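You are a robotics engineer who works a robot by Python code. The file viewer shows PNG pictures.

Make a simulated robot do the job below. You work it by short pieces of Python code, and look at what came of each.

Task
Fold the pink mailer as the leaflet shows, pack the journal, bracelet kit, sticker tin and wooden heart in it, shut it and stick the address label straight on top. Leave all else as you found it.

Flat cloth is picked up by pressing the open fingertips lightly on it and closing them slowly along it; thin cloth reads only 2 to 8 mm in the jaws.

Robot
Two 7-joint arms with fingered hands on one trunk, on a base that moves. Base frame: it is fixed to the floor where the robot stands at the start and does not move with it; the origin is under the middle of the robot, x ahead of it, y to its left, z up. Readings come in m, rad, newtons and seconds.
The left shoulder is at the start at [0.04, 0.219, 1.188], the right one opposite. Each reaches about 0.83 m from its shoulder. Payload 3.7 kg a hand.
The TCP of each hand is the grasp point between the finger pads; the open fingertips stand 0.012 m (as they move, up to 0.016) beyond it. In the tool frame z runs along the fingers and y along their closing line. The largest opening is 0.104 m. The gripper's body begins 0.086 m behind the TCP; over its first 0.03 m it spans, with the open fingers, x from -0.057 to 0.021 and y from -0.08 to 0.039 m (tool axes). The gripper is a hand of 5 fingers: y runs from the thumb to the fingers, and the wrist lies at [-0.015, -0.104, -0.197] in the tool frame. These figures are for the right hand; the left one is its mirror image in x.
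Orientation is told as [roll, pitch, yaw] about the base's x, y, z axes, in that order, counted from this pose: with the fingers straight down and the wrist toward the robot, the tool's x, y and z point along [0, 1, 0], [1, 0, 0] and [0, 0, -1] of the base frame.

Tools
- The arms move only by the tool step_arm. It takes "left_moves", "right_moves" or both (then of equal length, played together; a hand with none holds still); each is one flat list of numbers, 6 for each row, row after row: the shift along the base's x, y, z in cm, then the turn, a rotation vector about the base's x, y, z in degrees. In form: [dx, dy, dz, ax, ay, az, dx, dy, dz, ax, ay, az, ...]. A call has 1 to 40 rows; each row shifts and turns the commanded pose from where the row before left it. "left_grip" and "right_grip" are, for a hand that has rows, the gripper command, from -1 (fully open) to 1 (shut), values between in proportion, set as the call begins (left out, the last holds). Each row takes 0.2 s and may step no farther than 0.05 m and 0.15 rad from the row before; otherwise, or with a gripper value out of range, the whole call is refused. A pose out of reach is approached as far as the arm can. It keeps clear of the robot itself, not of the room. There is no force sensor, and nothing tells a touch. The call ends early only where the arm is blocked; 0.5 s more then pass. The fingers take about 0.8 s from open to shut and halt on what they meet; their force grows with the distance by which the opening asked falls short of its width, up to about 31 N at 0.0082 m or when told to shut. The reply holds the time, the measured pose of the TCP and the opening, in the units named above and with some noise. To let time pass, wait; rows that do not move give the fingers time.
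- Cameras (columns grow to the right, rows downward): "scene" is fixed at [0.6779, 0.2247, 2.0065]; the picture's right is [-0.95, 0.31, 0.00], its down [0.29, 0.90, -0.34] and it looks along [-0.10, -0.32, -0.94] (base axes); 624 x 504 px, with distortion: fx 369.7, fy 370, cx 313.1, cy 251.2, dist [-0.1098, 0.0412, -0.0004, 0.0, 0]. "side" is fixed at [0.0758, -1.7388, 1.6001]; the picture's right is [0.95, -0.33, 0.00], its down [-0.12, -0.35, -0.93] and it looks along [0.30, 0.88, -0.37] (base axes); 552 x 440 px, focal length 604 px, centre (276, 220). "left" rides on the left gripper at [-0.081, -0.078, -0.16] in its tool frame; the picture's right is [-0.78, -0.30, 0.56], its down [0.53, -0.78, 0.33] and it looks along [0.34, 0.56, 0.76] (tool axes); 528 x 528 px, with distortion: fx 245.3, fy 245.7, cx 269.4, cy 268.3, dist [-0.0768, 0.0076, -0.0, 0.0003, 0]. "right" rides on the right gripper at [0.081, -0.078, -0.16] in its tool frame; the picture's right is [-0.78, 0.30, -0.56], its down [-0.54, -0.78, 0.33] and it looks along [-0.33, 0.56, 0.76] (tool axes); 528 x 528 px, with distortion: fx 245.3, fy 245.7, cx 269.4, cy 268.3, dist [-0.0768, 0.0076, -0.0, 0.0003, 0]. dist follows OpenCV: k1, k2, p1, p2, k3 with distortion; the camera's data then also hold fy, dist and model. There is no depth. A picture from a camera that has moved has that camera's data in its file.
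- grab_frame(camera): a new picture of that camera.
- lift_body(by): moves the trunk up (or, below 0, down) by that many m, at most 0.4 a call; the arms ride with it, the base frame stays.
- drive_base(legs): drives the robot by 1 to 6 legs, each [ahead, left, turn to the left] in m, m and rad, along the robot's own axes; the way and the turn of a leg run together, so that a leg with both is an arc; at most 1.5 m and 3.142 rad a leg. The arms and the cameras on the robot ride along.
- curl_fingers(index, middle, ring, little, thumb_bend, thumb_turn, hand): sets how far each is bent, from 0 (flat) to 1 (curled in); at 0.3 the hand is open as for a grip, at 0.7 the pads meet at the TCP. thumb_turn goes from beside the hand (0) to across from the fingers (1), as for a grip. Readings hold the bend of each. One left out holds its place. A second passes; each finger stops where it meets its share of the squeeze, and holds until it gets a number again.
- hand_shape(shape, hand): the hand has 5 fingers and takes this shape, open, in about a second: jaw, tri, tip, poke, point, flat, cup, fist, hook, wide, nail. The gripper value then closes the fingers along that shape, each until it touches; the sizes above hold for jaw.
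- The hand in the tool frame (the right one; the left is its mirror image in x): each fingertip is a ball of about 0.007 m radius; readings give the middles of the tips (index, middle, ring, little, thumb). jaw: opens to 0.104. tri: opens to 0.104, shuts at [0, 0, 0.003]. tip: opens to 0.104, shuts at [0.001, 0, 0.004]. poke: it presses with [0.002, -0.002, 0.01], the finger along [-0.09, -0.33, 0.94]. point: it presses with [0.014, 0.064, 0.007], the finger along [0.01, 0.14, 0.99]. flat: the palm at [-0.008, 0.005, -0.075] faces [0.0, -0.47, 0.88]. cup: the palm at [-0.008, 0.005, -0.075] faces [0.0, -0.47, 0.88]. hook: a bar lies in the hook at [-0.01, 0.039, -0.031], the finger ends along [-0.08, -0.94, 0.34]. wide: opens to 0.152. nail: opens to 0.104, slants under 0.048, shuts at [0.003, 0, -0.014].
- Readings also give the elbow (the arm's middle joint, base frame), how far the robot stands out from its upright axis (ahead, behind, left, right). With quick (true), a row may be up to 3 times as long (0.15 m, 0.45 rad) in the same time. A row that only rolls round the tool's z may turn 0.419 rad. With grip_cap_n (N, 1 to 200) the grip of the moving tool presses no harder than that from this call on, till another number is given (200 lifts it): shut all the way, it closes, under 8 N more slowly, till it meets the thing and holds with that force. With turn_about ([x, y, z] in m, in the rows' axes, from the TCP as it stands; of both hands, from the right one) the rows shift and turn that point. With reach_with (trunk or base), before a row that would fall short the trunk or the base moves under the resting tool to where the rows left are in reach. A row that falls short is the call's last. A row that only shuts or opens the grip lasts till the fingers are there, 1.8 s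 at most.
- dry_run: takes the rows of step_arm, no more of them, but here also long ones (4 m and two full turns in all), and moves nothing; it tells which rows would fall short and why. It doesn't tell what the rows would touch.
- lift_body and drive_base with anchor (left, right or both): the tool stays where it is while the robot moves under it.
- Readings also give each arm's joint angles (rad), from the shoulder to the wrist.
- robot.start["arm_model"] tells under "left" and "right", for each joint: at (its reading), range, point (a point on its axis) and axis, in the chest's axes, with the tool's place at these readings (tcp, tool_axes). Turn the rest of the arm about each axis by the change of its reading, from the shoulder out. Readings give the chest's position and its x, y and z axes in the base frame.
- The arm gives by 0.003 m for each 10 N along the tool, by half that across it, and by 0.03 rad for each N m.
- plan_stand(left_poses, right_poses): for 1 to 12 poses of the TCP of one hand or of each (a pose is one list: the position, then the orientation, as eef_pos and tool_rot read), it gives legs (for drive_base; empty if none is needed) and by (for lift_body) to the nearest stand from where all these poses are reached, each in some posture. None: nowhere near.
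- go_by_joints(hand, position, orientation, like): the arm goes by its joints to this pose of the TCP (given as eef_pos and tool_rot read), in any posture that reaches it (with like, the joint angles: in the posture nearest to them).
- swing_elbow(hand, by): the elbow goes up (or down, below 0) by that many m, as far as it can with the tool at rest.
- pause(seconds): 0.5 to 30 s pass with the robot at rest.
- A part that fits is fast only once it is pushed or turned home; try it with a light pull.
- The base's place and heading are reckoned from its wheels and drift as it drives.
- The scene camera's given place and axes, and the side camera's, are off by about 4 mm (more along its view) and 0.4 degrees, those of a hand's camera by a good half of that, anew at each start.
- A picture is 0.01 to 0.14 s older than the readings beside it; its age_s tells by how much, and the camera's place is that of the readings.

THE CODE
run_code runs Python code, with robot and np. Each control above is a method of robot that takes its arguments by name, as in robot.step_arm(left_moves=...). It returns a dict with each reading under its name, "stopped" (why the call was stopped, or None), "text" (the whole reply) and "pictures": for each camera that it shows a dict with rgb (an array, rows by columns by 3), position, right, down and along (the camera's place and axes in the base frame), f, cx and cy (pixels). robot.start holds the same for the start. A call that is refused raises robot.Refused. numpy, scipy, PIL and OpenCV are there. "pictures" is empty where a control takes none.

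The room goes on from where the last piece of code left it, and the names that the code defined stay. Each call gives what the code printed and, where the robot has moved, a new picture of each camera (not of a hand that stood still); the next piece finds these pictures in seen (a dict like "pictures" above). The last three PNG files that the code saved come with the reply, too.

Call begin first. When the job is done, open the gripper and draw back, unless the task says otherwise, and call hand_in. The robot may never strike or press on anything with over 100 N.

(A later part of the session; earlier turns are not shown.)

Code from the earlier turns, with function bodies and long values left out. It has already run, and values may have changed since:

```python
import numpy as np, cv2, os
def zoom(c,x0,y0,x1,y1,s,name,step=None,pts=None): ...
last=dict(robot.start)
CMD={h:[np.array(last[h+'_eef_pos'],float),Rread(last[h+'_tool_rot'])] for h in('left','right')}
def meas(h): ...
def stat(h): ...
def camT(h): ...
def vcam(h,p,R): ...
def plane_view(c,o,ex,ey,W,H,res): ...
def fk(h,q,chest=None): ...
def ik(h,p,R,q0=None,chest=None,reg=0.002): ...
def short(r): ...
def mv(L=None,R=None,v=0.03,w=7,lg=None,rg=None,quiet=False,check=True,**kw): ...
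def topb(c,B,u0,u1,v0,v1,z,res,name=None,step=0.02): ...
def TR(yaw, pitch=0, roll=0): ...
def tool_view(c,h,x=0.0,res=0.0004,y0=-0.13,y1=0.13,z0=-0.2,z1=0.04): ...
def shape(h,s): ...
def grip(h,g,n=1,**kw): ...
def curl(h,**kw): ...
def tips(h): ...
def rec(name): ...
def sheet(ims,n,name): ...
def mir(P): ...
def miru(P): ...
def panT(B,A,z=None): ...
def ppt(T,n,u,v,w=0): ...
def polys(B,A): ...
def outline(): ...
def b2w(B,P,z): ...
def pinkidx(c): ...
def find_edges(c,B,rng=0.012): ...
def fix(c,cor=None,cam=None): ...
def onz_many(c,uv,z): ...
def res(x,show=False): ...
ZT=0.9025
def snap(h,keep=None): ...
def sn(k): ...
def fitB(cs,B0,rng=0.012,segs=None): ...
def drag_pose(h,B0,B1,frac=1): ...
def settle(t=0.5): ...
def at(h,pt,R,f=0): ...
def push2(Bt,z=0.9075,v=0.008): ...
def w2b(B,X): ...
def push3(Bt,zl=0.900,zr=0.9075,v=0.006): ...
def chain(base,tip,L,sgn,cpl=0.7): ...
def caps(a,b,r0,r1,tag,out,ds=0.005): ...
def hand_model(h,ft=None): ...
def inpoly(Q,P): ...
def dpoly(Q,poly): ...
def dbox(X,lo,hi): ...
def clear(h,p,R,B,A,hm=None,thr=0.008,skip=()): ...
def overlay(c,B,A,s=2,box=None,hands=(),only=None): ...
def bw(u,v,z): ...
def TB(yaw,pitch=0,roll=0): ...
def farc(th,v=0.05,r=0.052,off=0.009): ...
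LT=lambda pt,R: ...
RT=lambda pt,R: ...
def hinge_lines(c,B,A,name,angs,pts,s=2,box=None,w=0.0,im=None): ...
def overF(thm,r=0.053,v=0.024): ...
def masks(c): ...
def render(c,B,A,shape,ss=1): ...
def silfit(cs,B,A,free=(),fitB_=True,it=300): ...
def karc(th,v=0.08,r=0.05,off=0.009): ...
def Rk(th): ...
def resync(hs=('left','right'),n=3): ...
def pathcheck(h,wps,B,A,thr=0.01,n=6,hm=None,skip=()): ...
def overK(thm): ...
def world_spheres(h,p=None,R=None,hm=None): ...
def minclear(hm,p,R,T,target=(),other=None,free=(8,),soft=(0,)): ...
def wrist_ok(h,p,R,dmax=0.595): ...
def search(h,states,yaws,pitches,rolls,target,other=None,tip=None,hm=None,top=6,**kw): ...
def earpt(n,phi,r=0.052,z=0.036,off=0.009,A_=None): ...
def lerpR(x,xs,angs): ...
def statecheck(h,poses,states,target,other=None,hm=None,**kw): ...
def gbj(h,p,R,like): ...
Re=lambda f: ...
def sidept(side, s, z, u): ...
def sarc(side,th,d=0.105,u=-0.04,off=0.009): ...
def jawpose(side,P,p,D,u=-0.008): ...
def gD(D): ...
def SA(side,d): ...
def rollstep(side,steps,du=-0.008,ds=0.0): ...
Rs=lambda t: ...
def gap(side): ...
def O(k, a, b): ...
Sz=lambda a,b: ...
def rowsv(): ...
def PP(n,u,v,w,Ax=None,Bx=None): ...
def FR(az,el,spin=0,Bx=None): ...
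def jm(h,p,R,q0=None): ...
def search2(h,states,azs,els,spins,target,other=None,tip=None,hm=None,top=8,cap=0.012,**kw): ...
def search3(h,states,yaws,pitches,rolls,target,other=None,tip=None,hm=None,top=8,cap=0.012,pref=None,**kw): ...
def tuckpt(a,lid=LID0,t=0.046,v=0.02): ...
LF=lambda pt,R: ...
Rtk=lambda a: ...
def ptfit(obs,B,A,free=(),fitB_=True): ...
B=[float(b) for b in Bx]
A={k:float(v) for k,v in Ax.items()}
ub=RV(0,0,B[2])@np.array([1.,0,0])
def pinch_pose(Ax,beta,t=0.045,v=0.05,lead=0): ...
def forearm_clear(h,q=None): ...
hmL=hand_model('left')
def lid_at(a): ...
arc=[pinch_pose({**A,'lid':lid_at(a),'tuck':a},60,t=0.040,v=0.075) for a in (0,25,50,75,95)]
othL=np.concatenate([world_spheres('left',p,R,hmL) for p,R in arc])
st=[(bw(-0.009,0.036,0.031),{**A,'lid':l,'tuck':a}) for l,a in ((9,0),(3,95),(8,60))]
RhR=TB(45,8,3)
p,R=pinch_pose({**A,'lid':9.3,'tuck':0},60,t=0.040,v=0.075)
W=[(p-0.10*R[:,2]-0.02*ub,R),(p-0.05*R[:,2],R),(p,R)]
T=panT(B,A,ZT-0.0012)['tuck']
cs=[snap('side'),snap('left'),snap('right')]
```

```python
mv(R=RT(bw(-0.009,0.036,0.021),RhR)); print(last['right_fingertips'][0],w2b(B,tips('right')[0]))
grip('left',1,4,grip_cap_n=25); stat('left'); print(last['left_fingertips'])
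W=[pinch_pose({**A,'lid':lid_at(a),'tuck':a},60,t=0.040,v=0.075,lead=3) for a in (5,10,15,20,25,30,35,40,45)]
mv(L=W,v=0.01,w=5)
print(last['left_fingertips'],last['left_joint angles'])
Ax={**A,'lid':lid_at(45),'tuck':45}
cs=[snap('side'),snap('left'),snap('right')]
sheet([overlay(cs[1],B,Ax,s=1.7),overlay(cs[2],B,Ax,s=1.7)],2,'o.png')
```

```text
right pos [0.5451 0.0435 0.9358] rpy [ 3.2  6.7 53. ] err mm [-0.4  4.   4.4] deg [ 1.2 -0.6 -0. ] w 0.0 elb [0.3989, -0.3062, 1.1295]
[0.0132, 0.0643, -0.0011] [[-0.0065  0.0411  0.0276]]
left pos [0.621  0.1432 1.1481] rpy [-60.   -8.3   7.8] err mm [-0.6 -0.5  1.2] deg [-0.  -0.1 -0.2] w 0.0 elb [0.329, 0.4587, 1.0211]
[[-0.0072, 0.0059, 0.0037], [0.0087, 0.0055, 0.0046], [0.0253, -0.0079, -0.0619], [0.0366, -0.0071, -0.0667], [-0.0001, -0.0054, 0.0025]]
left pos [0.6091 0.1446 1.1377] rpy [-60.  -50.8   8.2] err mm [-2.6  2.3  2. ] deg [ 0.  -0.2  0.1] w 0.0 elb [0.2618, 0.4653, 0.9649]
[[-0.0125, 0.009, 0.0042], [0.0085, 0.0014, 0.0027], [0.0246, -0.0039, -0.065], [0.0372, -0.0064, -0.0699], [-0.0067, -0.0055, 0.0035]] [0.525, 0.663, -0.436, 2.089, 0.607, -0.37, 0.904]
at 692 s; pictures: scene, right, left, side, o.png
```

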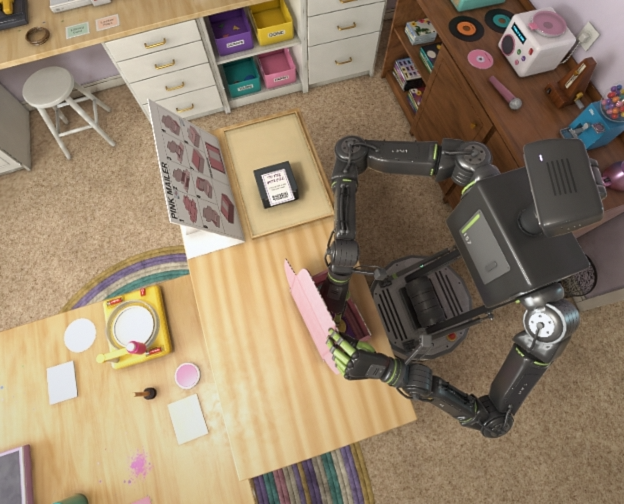

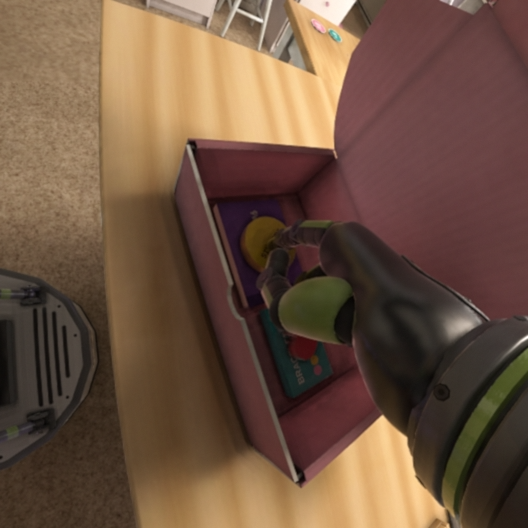

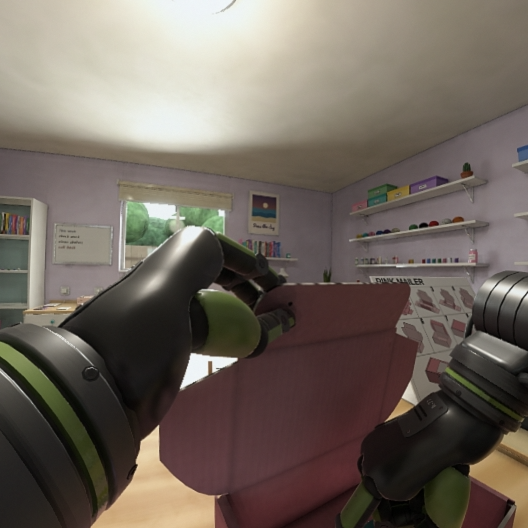

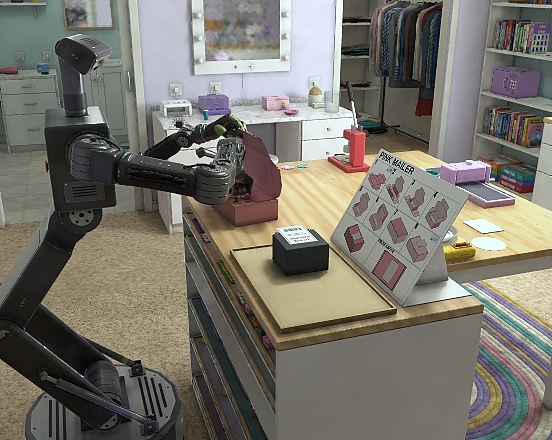

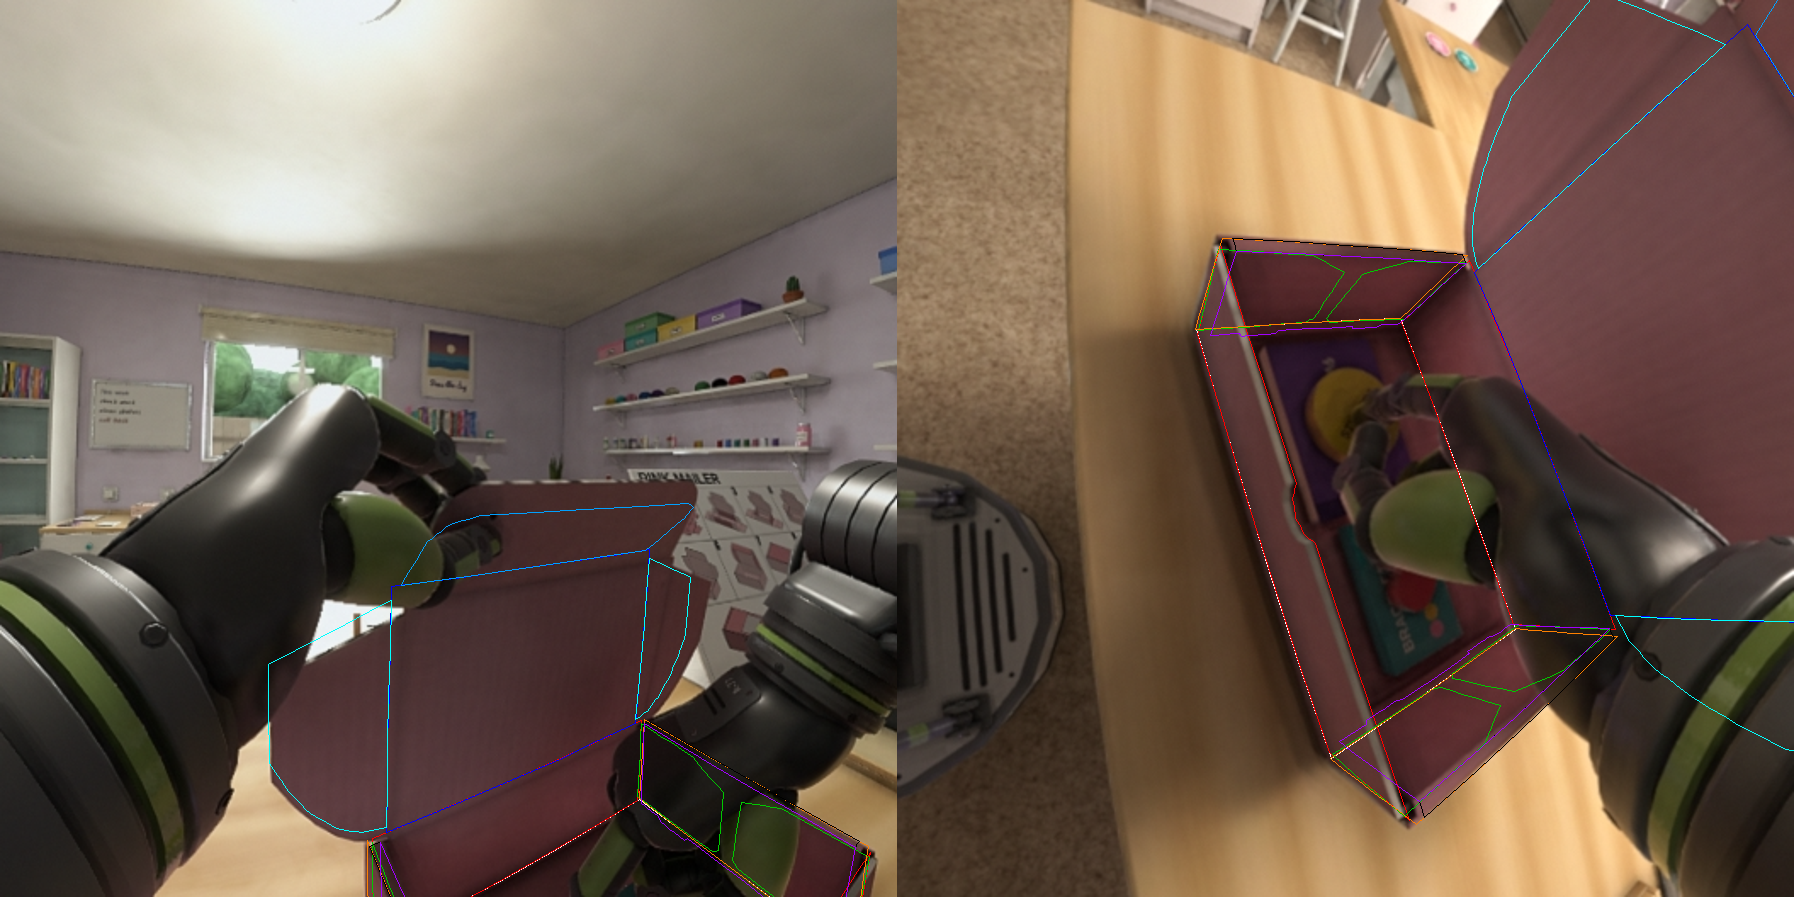

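```python
cl=cs[1]
ims=[]
for l,a in ((10,30),(13,24)):
    ims.append(overlay(cl,B,{**A,'lid':l,'tuck':a},s=3,box=(140,250,440,520),only=('lid','tuck','wL','wR')))
sheet(ims,2,'o.png')
```

```text
at 692 s; pictures: o.png
```

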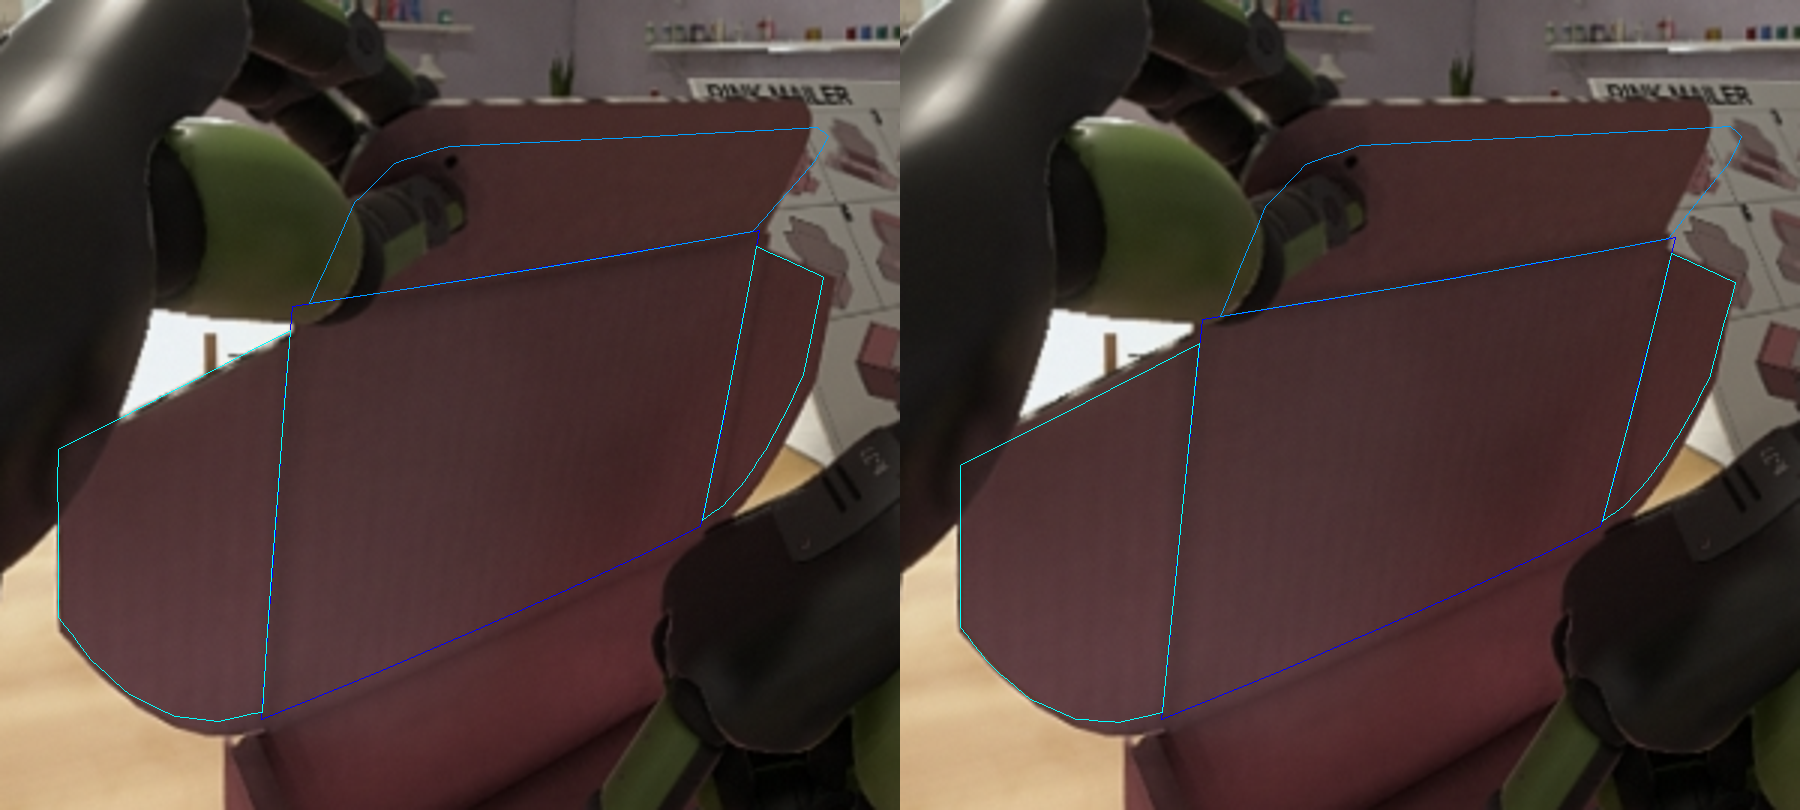

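```python
obs=[(cl,'tuck',0.333,-0.091,408.3,285),(cl,'tuck',0.333,0.091,264,293.3),(cl,'lid',0.279,-0.102,396.3,329.3),(cl,'wR',0.25,-0.16,417.7,343.3),(cl,'wL',0.272,0.102,237,361.7),(cl,'wL',0.201,0.16,160,460),(cl,'wL',0.143,0.102,227,493.5)]
Bx,Ax=ptfit(obs,B,{**A,'lid':10,'tuck':20},free=('lid','tuck'),fitB_=False)
Bx,Ax=ptfit(obs,B,{**A,'lid':10,'tuck':20},free=('lid','tuck'))
T=panT(Bx,Ax,ZT-0.0012)['tuck']
print((tips('left')-T[:3,3])@T[:3,:3])
sheet([overlay(cl,Bx,Ax,s=3,box=(140,250,440,520),only=('lid','tuck','wL','wR')),overlay(cs[0],Bx,Ax,s=8,box=(195,110,295,230))],2,'o.png')
```

```text
pt [0.5854 0.0628 8.0128] {'lid': 12.1, 'tuck': 9.5} res [-1.2  3.4  0.4  0.1 -0.  -0.5 -1.   0.6  1.4  2.5 -0.5 -0.9 -0.1 -5.4]
pt [0.5786 0.0628 7.5245] {'lid': 8.8, 'tuck': 15.2} res [ 0.1  3.1 -0.2 -0.5 -0.3 -1.5  0.2  0.3  0.2  0.4 -0.8  0.3  1.8 -0.6]
[[ 0.3237  0.0672 -0.0038]
 [ 0.3048  0.0791 -0.0051]
 [ 0.3202  0.1455  0.0096]
 [ 0.3116  0.1561  0.008 ]
 [ 0.3129  0.0706  0.0069]]
at 692 s; pictures: o.png
```

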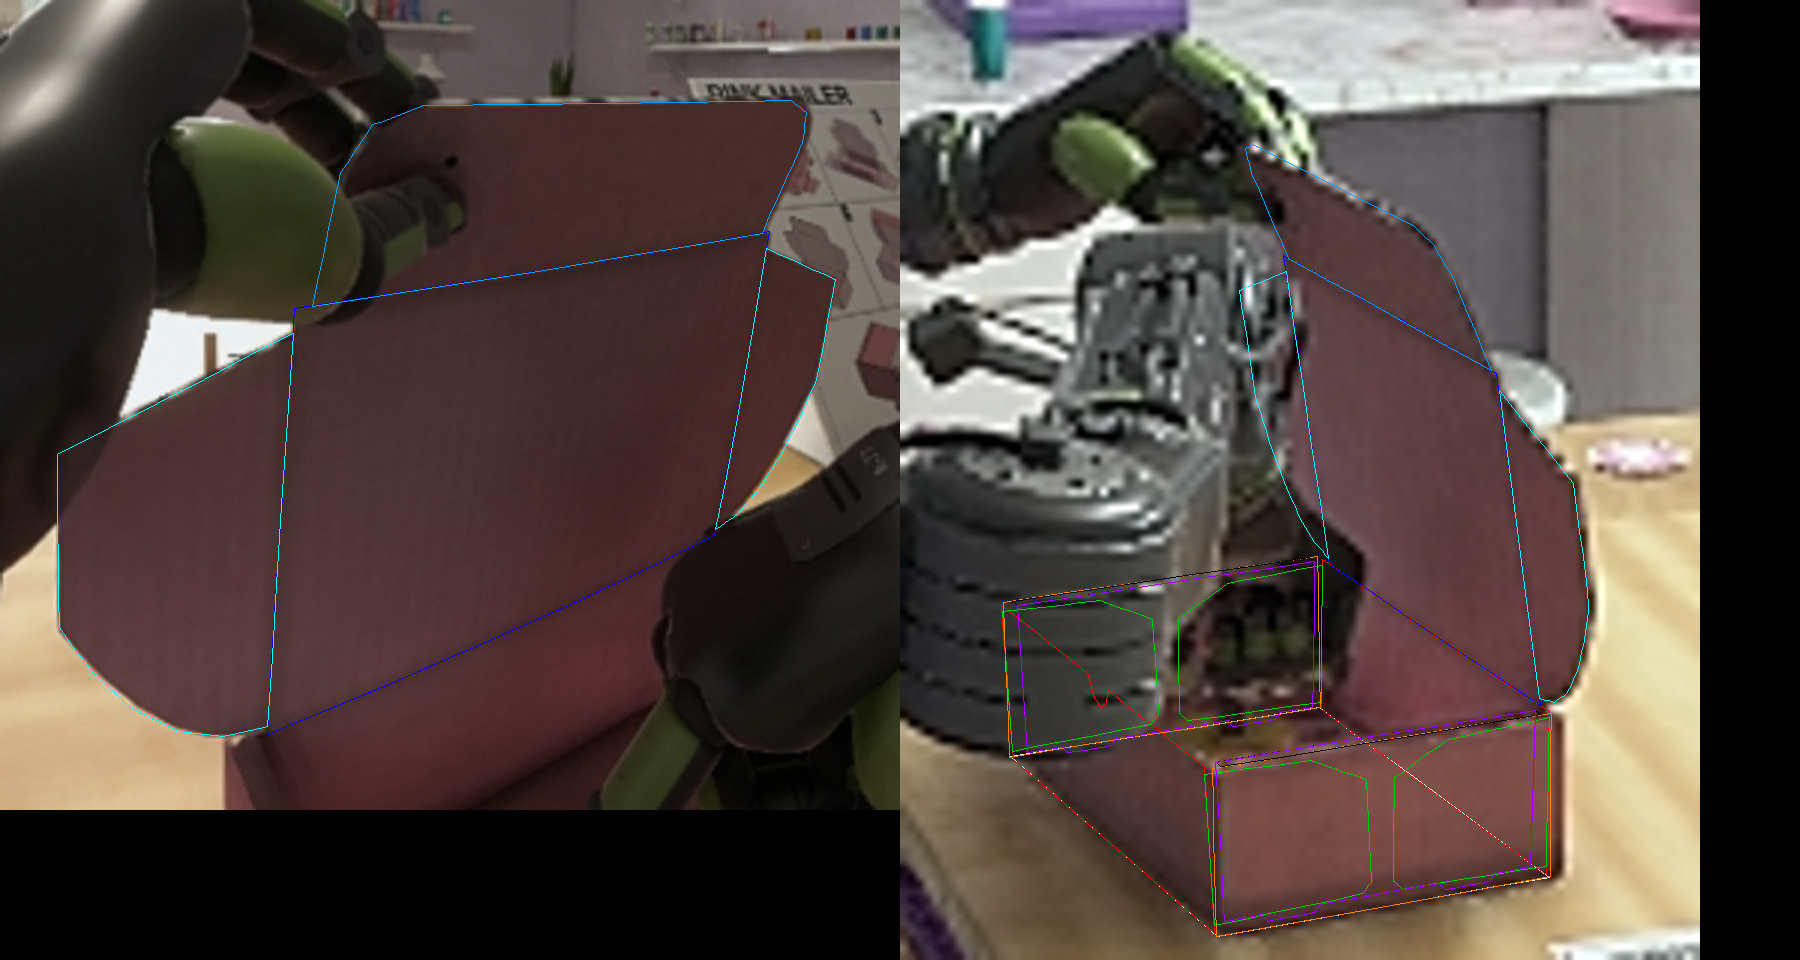

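```python
grip('left',1,1,grip_cap_n=200)
W=[pinch_pose({**A,'lid':3,'tuck':a},60,t=0.040,v=0.075,lead=l) for a,l in ((50,0),(54,-3),(58,-6))]
mv(L=W,v=0.004,w=5); settle(0.5)
print(last['left_fingertips']); stat('left'); stat('right')
cs=[snap('side'),snap('left'),snap('right')];cl=cs[1]
ims=[overlay(cl,B,{**A,'lid':l,'tuck':a},s=3,box=(140,250,440,528),only=('lid','tuck','wL','wR')) for l,a in ((10,20),(4,45))]
sheet(ims,2,'o.png')
```

```text
left pos [0.6035 0.1427 1.136 ] rpy [-60.8 -54.3   8.4] err mm [-4.5  0.9  7.3] deg [-0.4 -0.4 -0.2] w 0.0 elb [0.2542, 0.4679, 0.9579]
[[-0.009, 0.0113, 0.0051], [0.008, 0.0026, 0.0029], [0.0246, -0.0039, -0.065], [0.0372, -0.0064, -0.0699], [-0.0057, -0.0017, 0.0017]]
left pos [0.6035 0.1426 1.1358] rpy [-60.8 -54.3   8.4] err mm [-4.5  0.8  7.1] deg [-0.4 -0.4 -0.2] w 0.0 elb [0.2542, 0.4679, 0.9579]
right pos [0.5448 0.0426 0.9355] rpy [ 3.2  6.6 53. ] err mm [-0.7  3.1  4.1] deg [ 1.3 -0.7 -0. ] w 0.0 elb [0.401, -0.3113, 1.1294]
at 694 s; pictures: scene, right, left, side, o.png
```

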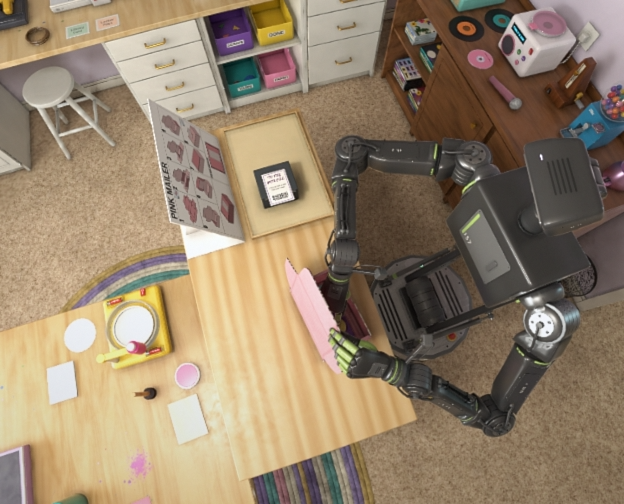

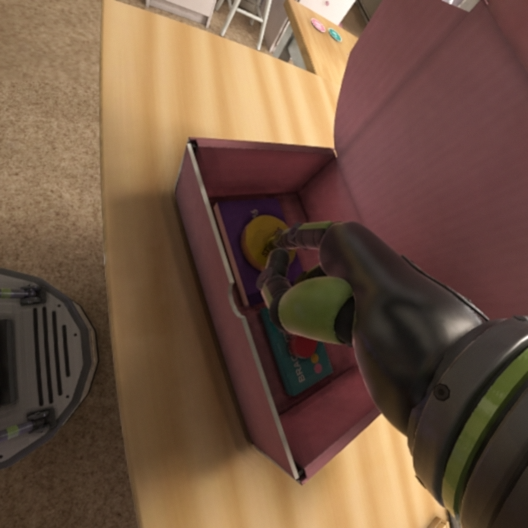

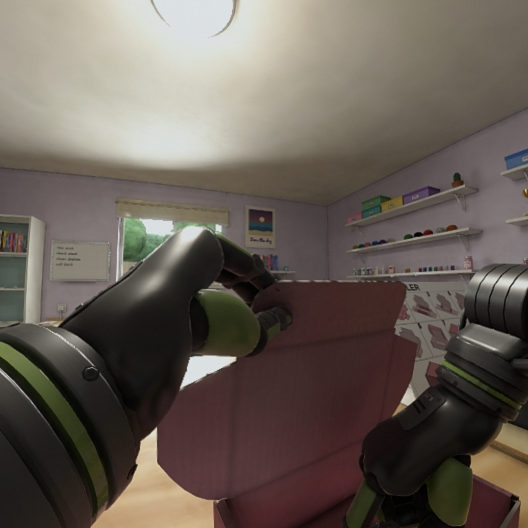

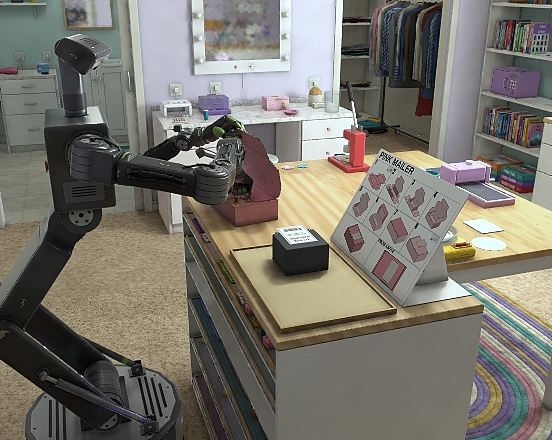

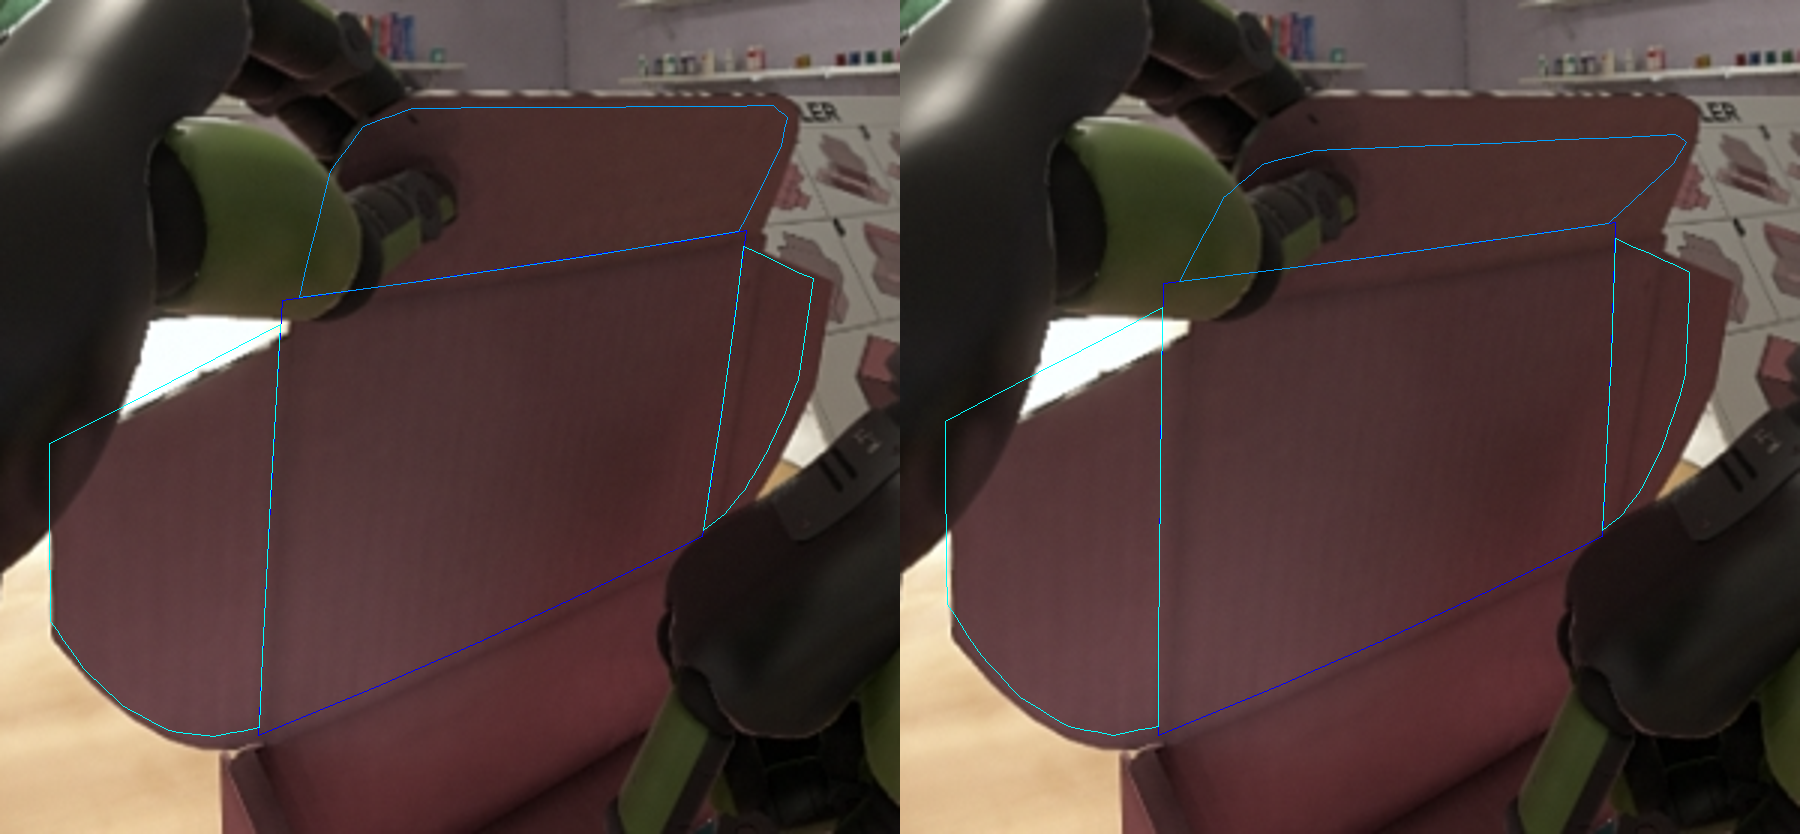

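```python
print(last['chest position'])
a=zoom(cs[1],140,250,440,528,3.2,'z1.png',step=20)
b=zoom(cs[2],150,0,528,500,2,'z2.png',step=20)
c_=zoom(cs[0],195,105,295,230,8,'z3.png',step=10)
```

```text
[0.0784, 0.0587, 1.1756]
at 694 s; pictures: z1.png, z2.png, z3.png
```

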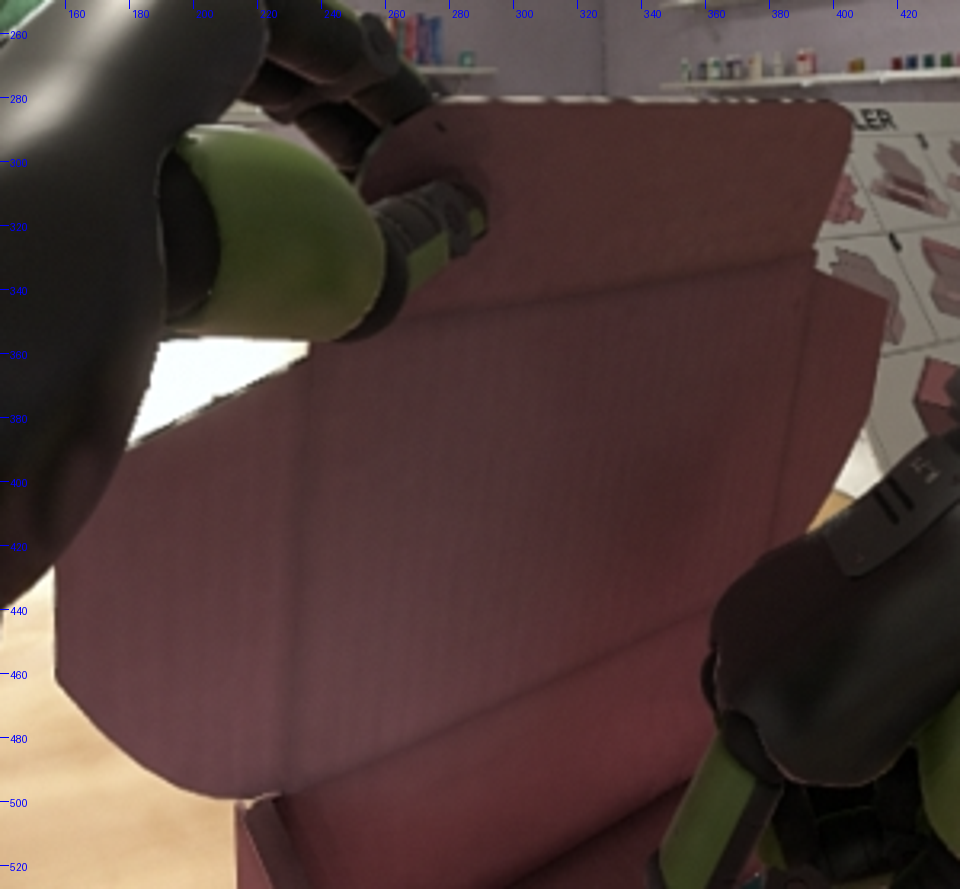

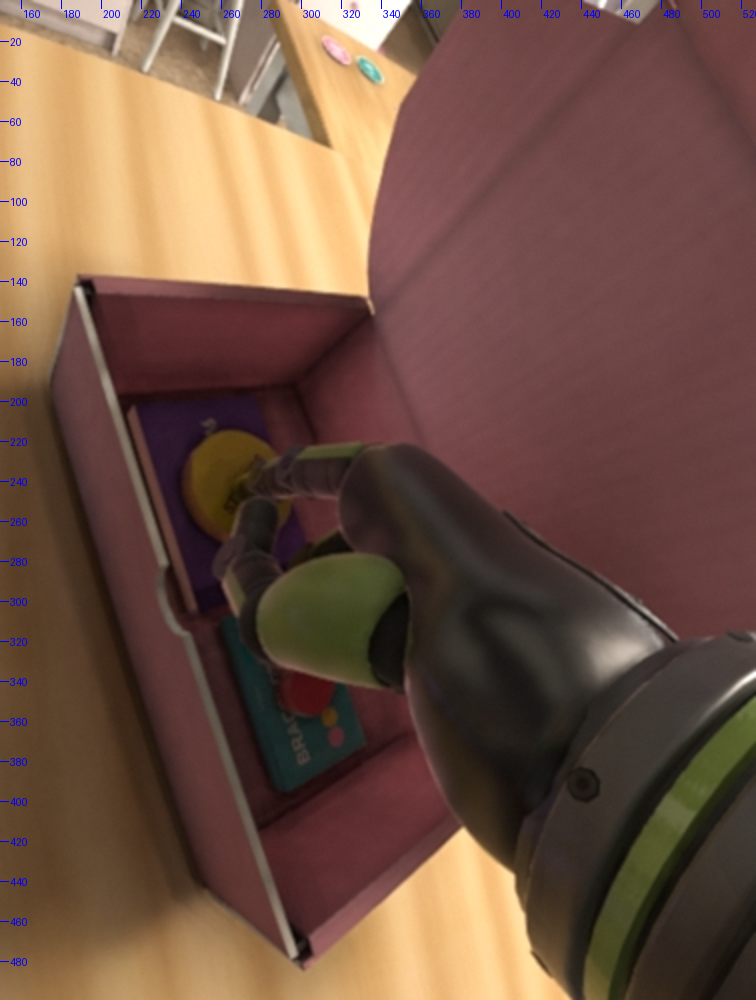

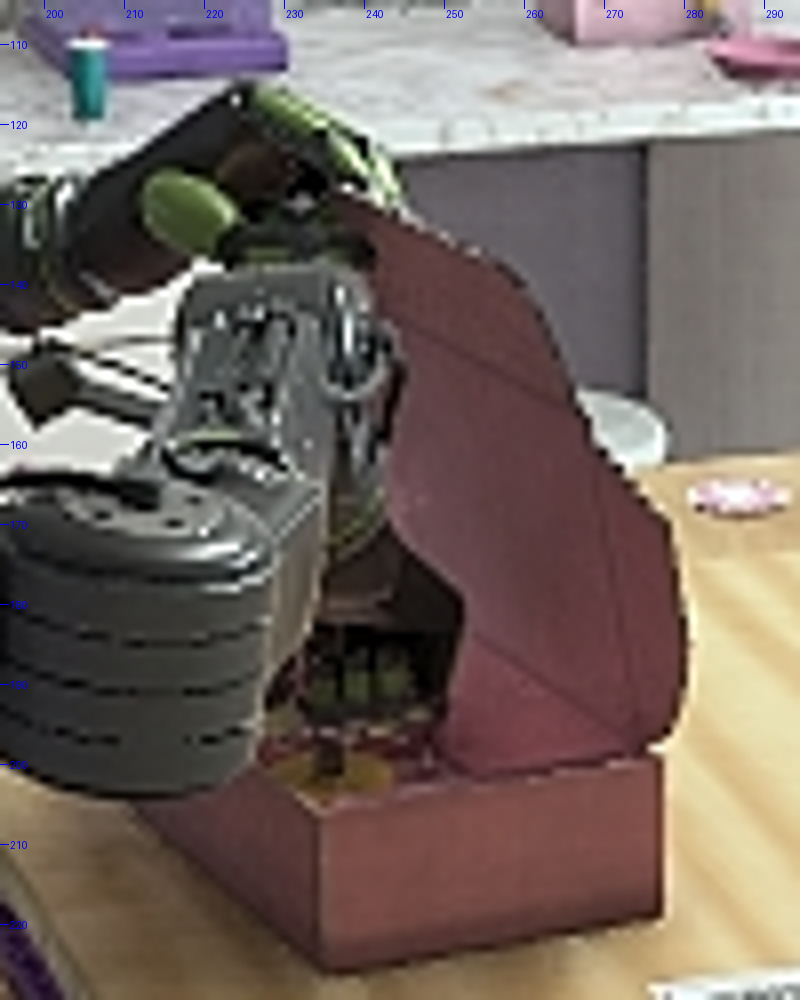

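```python
print(last['left_bend'])
curl('left',middle=0.55)
print(last['left_fingertips'],last['left_bend']); stat('left'); stat('right')
cs=[snap('side'),snap('left'),snap('right')];cl=cs[1]
ims=[overlay(cl,B,{**A,'lid':l,'tuck':a},s=3,box=(140,250,440,528),only=('lid','tuck','wL','wR')) for l,a in ((13,12),(6,45))]
sheet(ims,2,'o.png')
```

```text
[0.65, 0.71, 1.0, 1.0, 0.73, 0.99]
[[-0.0086, 0.0146, 0.0057], [0.0052, 0.025, 0.0054], [0.0246, -0.0039, -0.065], [0.0372, -0.0064, -0.0699], [-0.004, 0.0013, 0.0004]] [0.63, 0.55, 1.0, 1.0, 0.73, 1.0]
left pos [0.6041 0.1415 1.1338] rpy [-61.2 -54.    8.9] err mm [-3.9 -0.3  5.1] deg [-0.7 -0.1 -0.1] w 0.0 elb [0.2527, 0.4646, 0.9562]
right pos [0.5453 0.0425 0.9353] rpy [ 3.2  6.6 53. ] err mm [-0.2  3.   3.9] deg [ 1.3 -0.7 -0. ] w 0.0 elb [0.401, -0.3113, 1.1294]
at 695 s; pictures: scene, side, o.png
```

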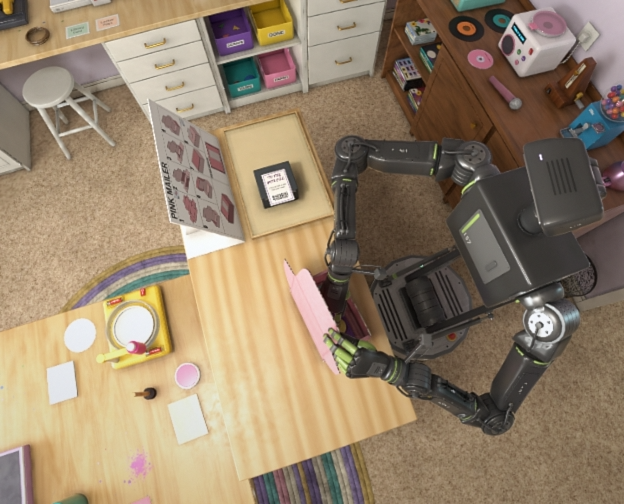

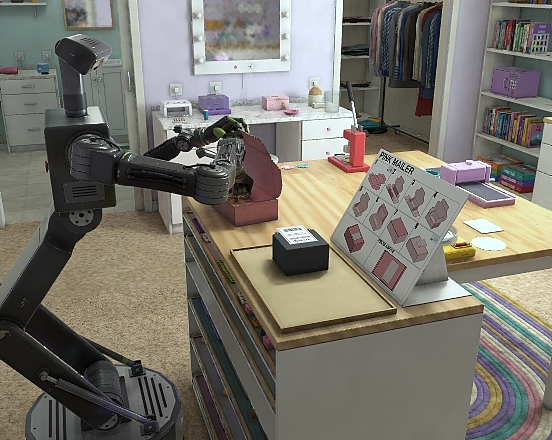

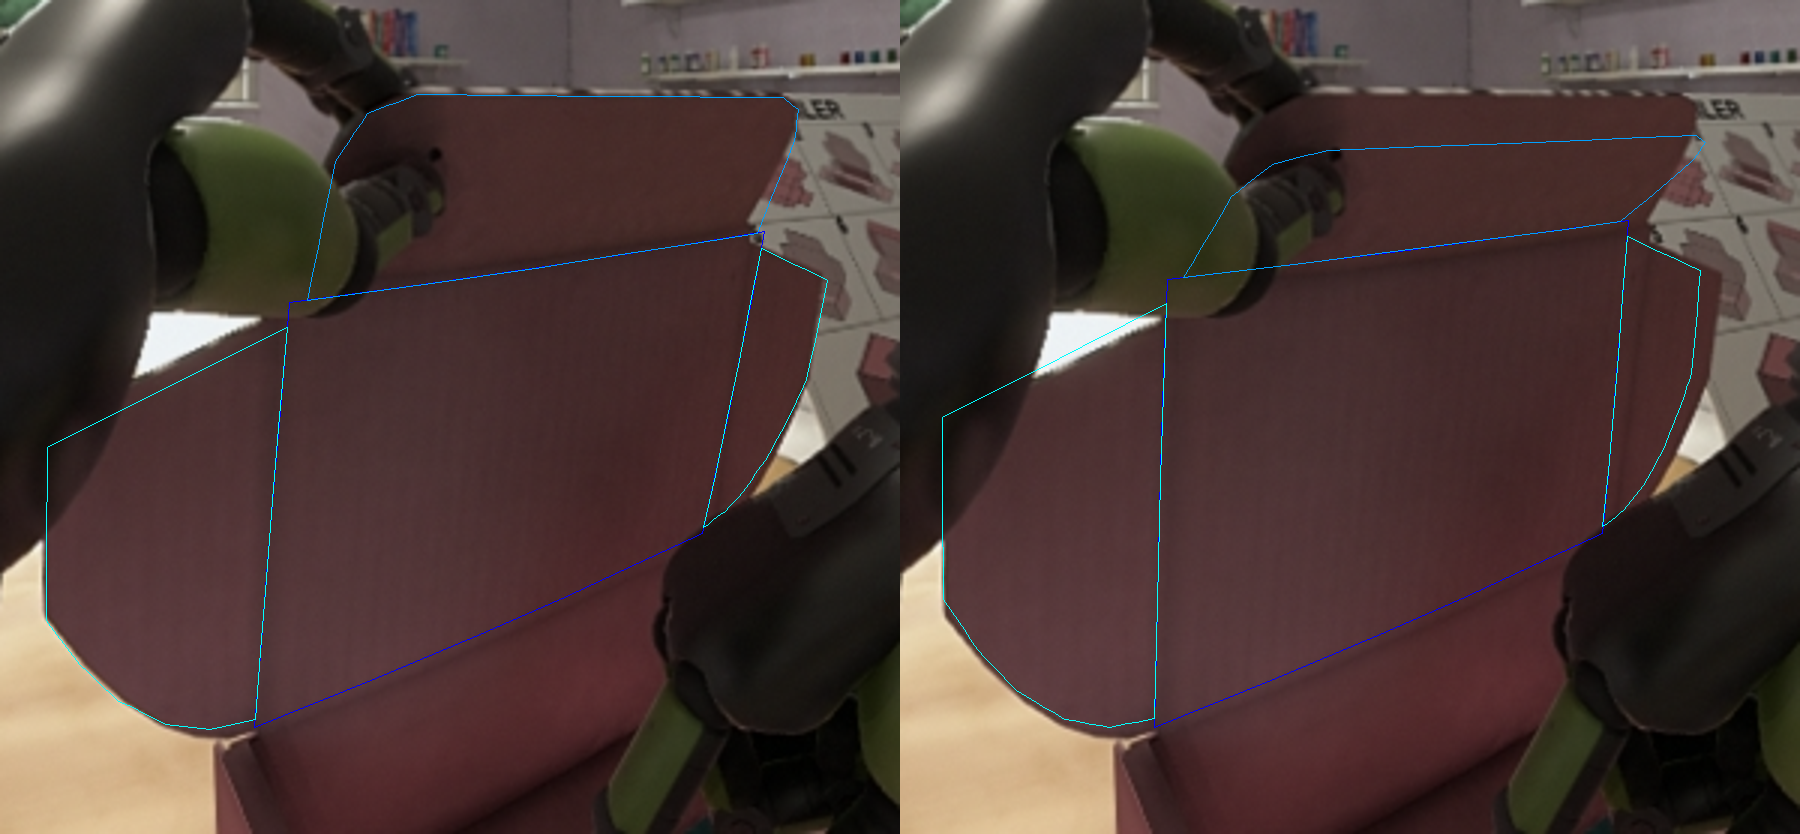

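```python
W=[pinch_pose({**A,'lid':4,'tuck':a},60,t=0.040,v=0.075,lead=l) for a,l in ((61,-7),(64,-8))]
mv(L=W,v=0.003,w=5); settle(0.5)
print(last['left_fingertips']); stat('left'); stat('right')
cs=[snap('side'),snap('left'),snap('right')];cl=cs[1]
ims=[overlay(cl,B,{**A,'lid':l,'tuck':a},s=3,box=(140,250,440,528),only=('lid','tuck','wL','wR')) for l,a in ((10,25),(6,45))]
sheet(ims,2,'o.png')
```

```text
left pos [0.5988 0.141  1.1303] rpy [-61.3 -59.    9.2] err mm [-4.7 -0.1  6. ] deg [-0.7 -0.1  0.1] w 0.0 elb [0.242, 0.4633, 0.9513]
[[-0.0086, 0.0146, 0.0057], [0.0052, 0.025, 0.0054], [0.0246, -0.0039, -0.065], [0.0372, -0.0064, -0.0699], [-0.0028, 0.001, 0.0007]]
left pos [0.5988 0.141  1.1302] rpy [-61.3 -59.    9.2] err mm [-4.7 -0.1  5.9] deg [-0.7 -0.1  0.1] w 0.0 elb [0.242, 0.4633, 0.9513]
right pos [0.5453 0.0428 0.9353] rpy [ 3.2  6.6 53. ] err mm [-0.2  3.3  3.9] deg [ 1.3 -0.7 -0. ] w 0.0959 elb [0.3992, -0.305, 1.1294]
at 697 s; pictures: scene, right, left, side, o.png
```

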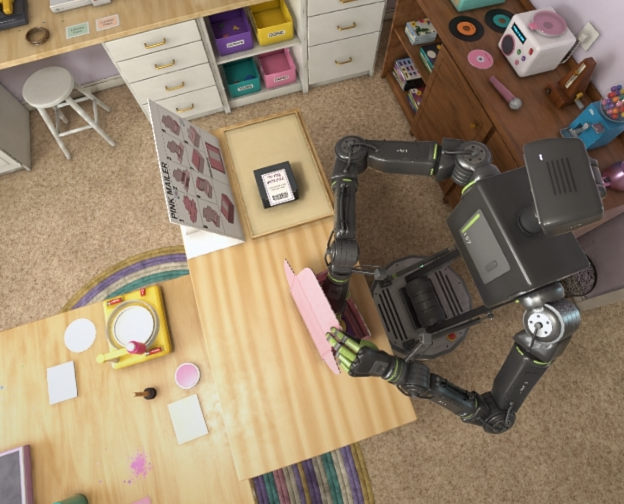

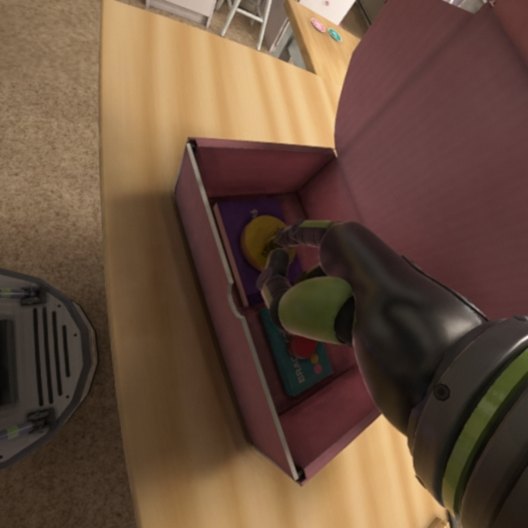

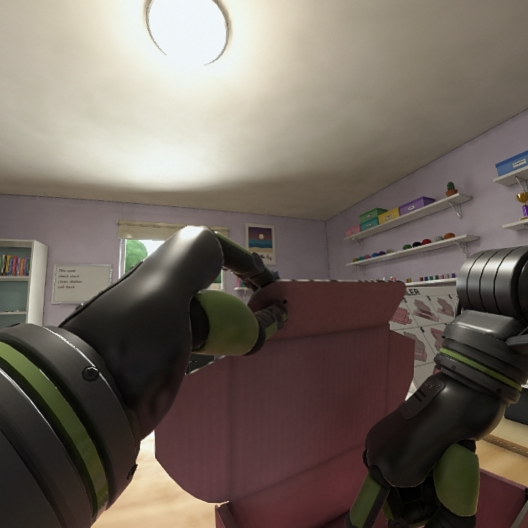

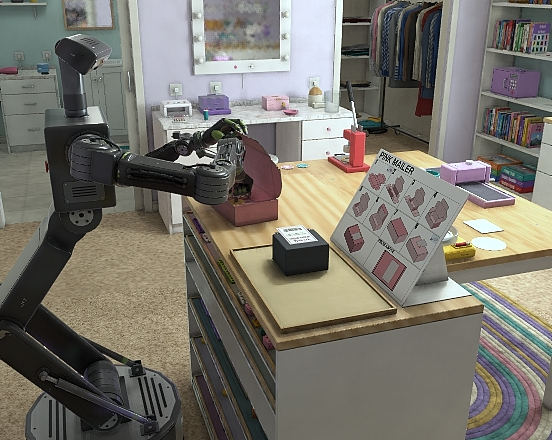

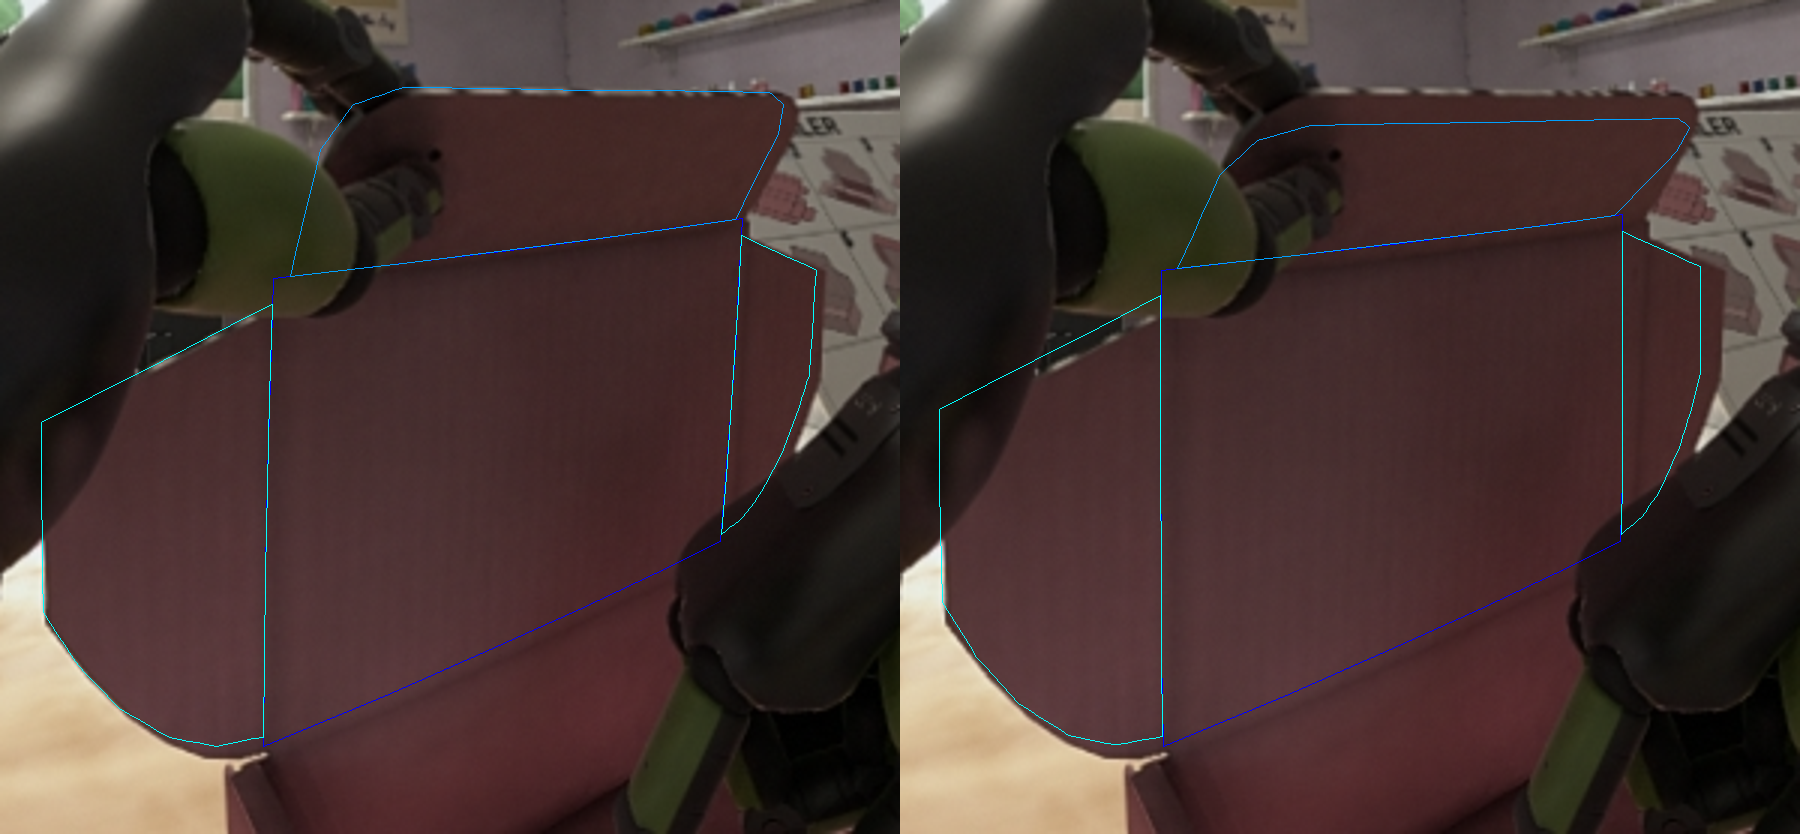

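```python
W=[pinch_pose({**A,'lid':4,'tuck':a},60,t=0.040,v=0.075,lead=l) for a,l in ((68,-10),(72,-12),(76,-14),(80,-16))]
mv(L=W,v=0.003,w=5); settle(0.5)
print(last['left_fingertips']); stat('left'); stat('right')
cs=[snap('side'),snap('left'),snap('right')];cl=cs[1]
ims=[overlay(cl,B,{**A,'lid':l,'tuck':a},s=3,box=(140,250,440,528),only=('lid','tuck','wL','wR')) for l,a in ((10,45),(7,60))]
sheet(ims,2,'o.png')
```

```text
left pos [0.598  0.1407 1.1153] rpy [-61.7 -67.2   9.7] err mm [-2.6 -0.   1.8] deg [-0.6 -0.3  0.1] w 0.0011 elb [0.2385, 0.4644, 0.9484]
[[-0.009, 0.0127, 0.0051], [0.0052, 0.025, 0.0054], [0.0246, -0.0039, -0.065], [0.0372, -0.0064, -0.0699], [0.0021, 0.0022, 0.0003]]
left pos [0.5989 0.1413 1.1162] rpy [-61.7 -67.    9.6] err mm [-1.7  0.6  2.7] deg [-0.6 -0.1  0. ] w 0.0009 elb [0.234, 0.4649, 0.9472]
right pos [0.546  0.0438 0.9362] rpy [ 3.3  6.5 53.1] err mm [0.5 4.3 4.8] deg [ 1.4 -0.6  0. ] w 0.096 elb [0.3992, -0.305, 1.1294]
at 699 s; pictures: scene, left, side, o.png
```

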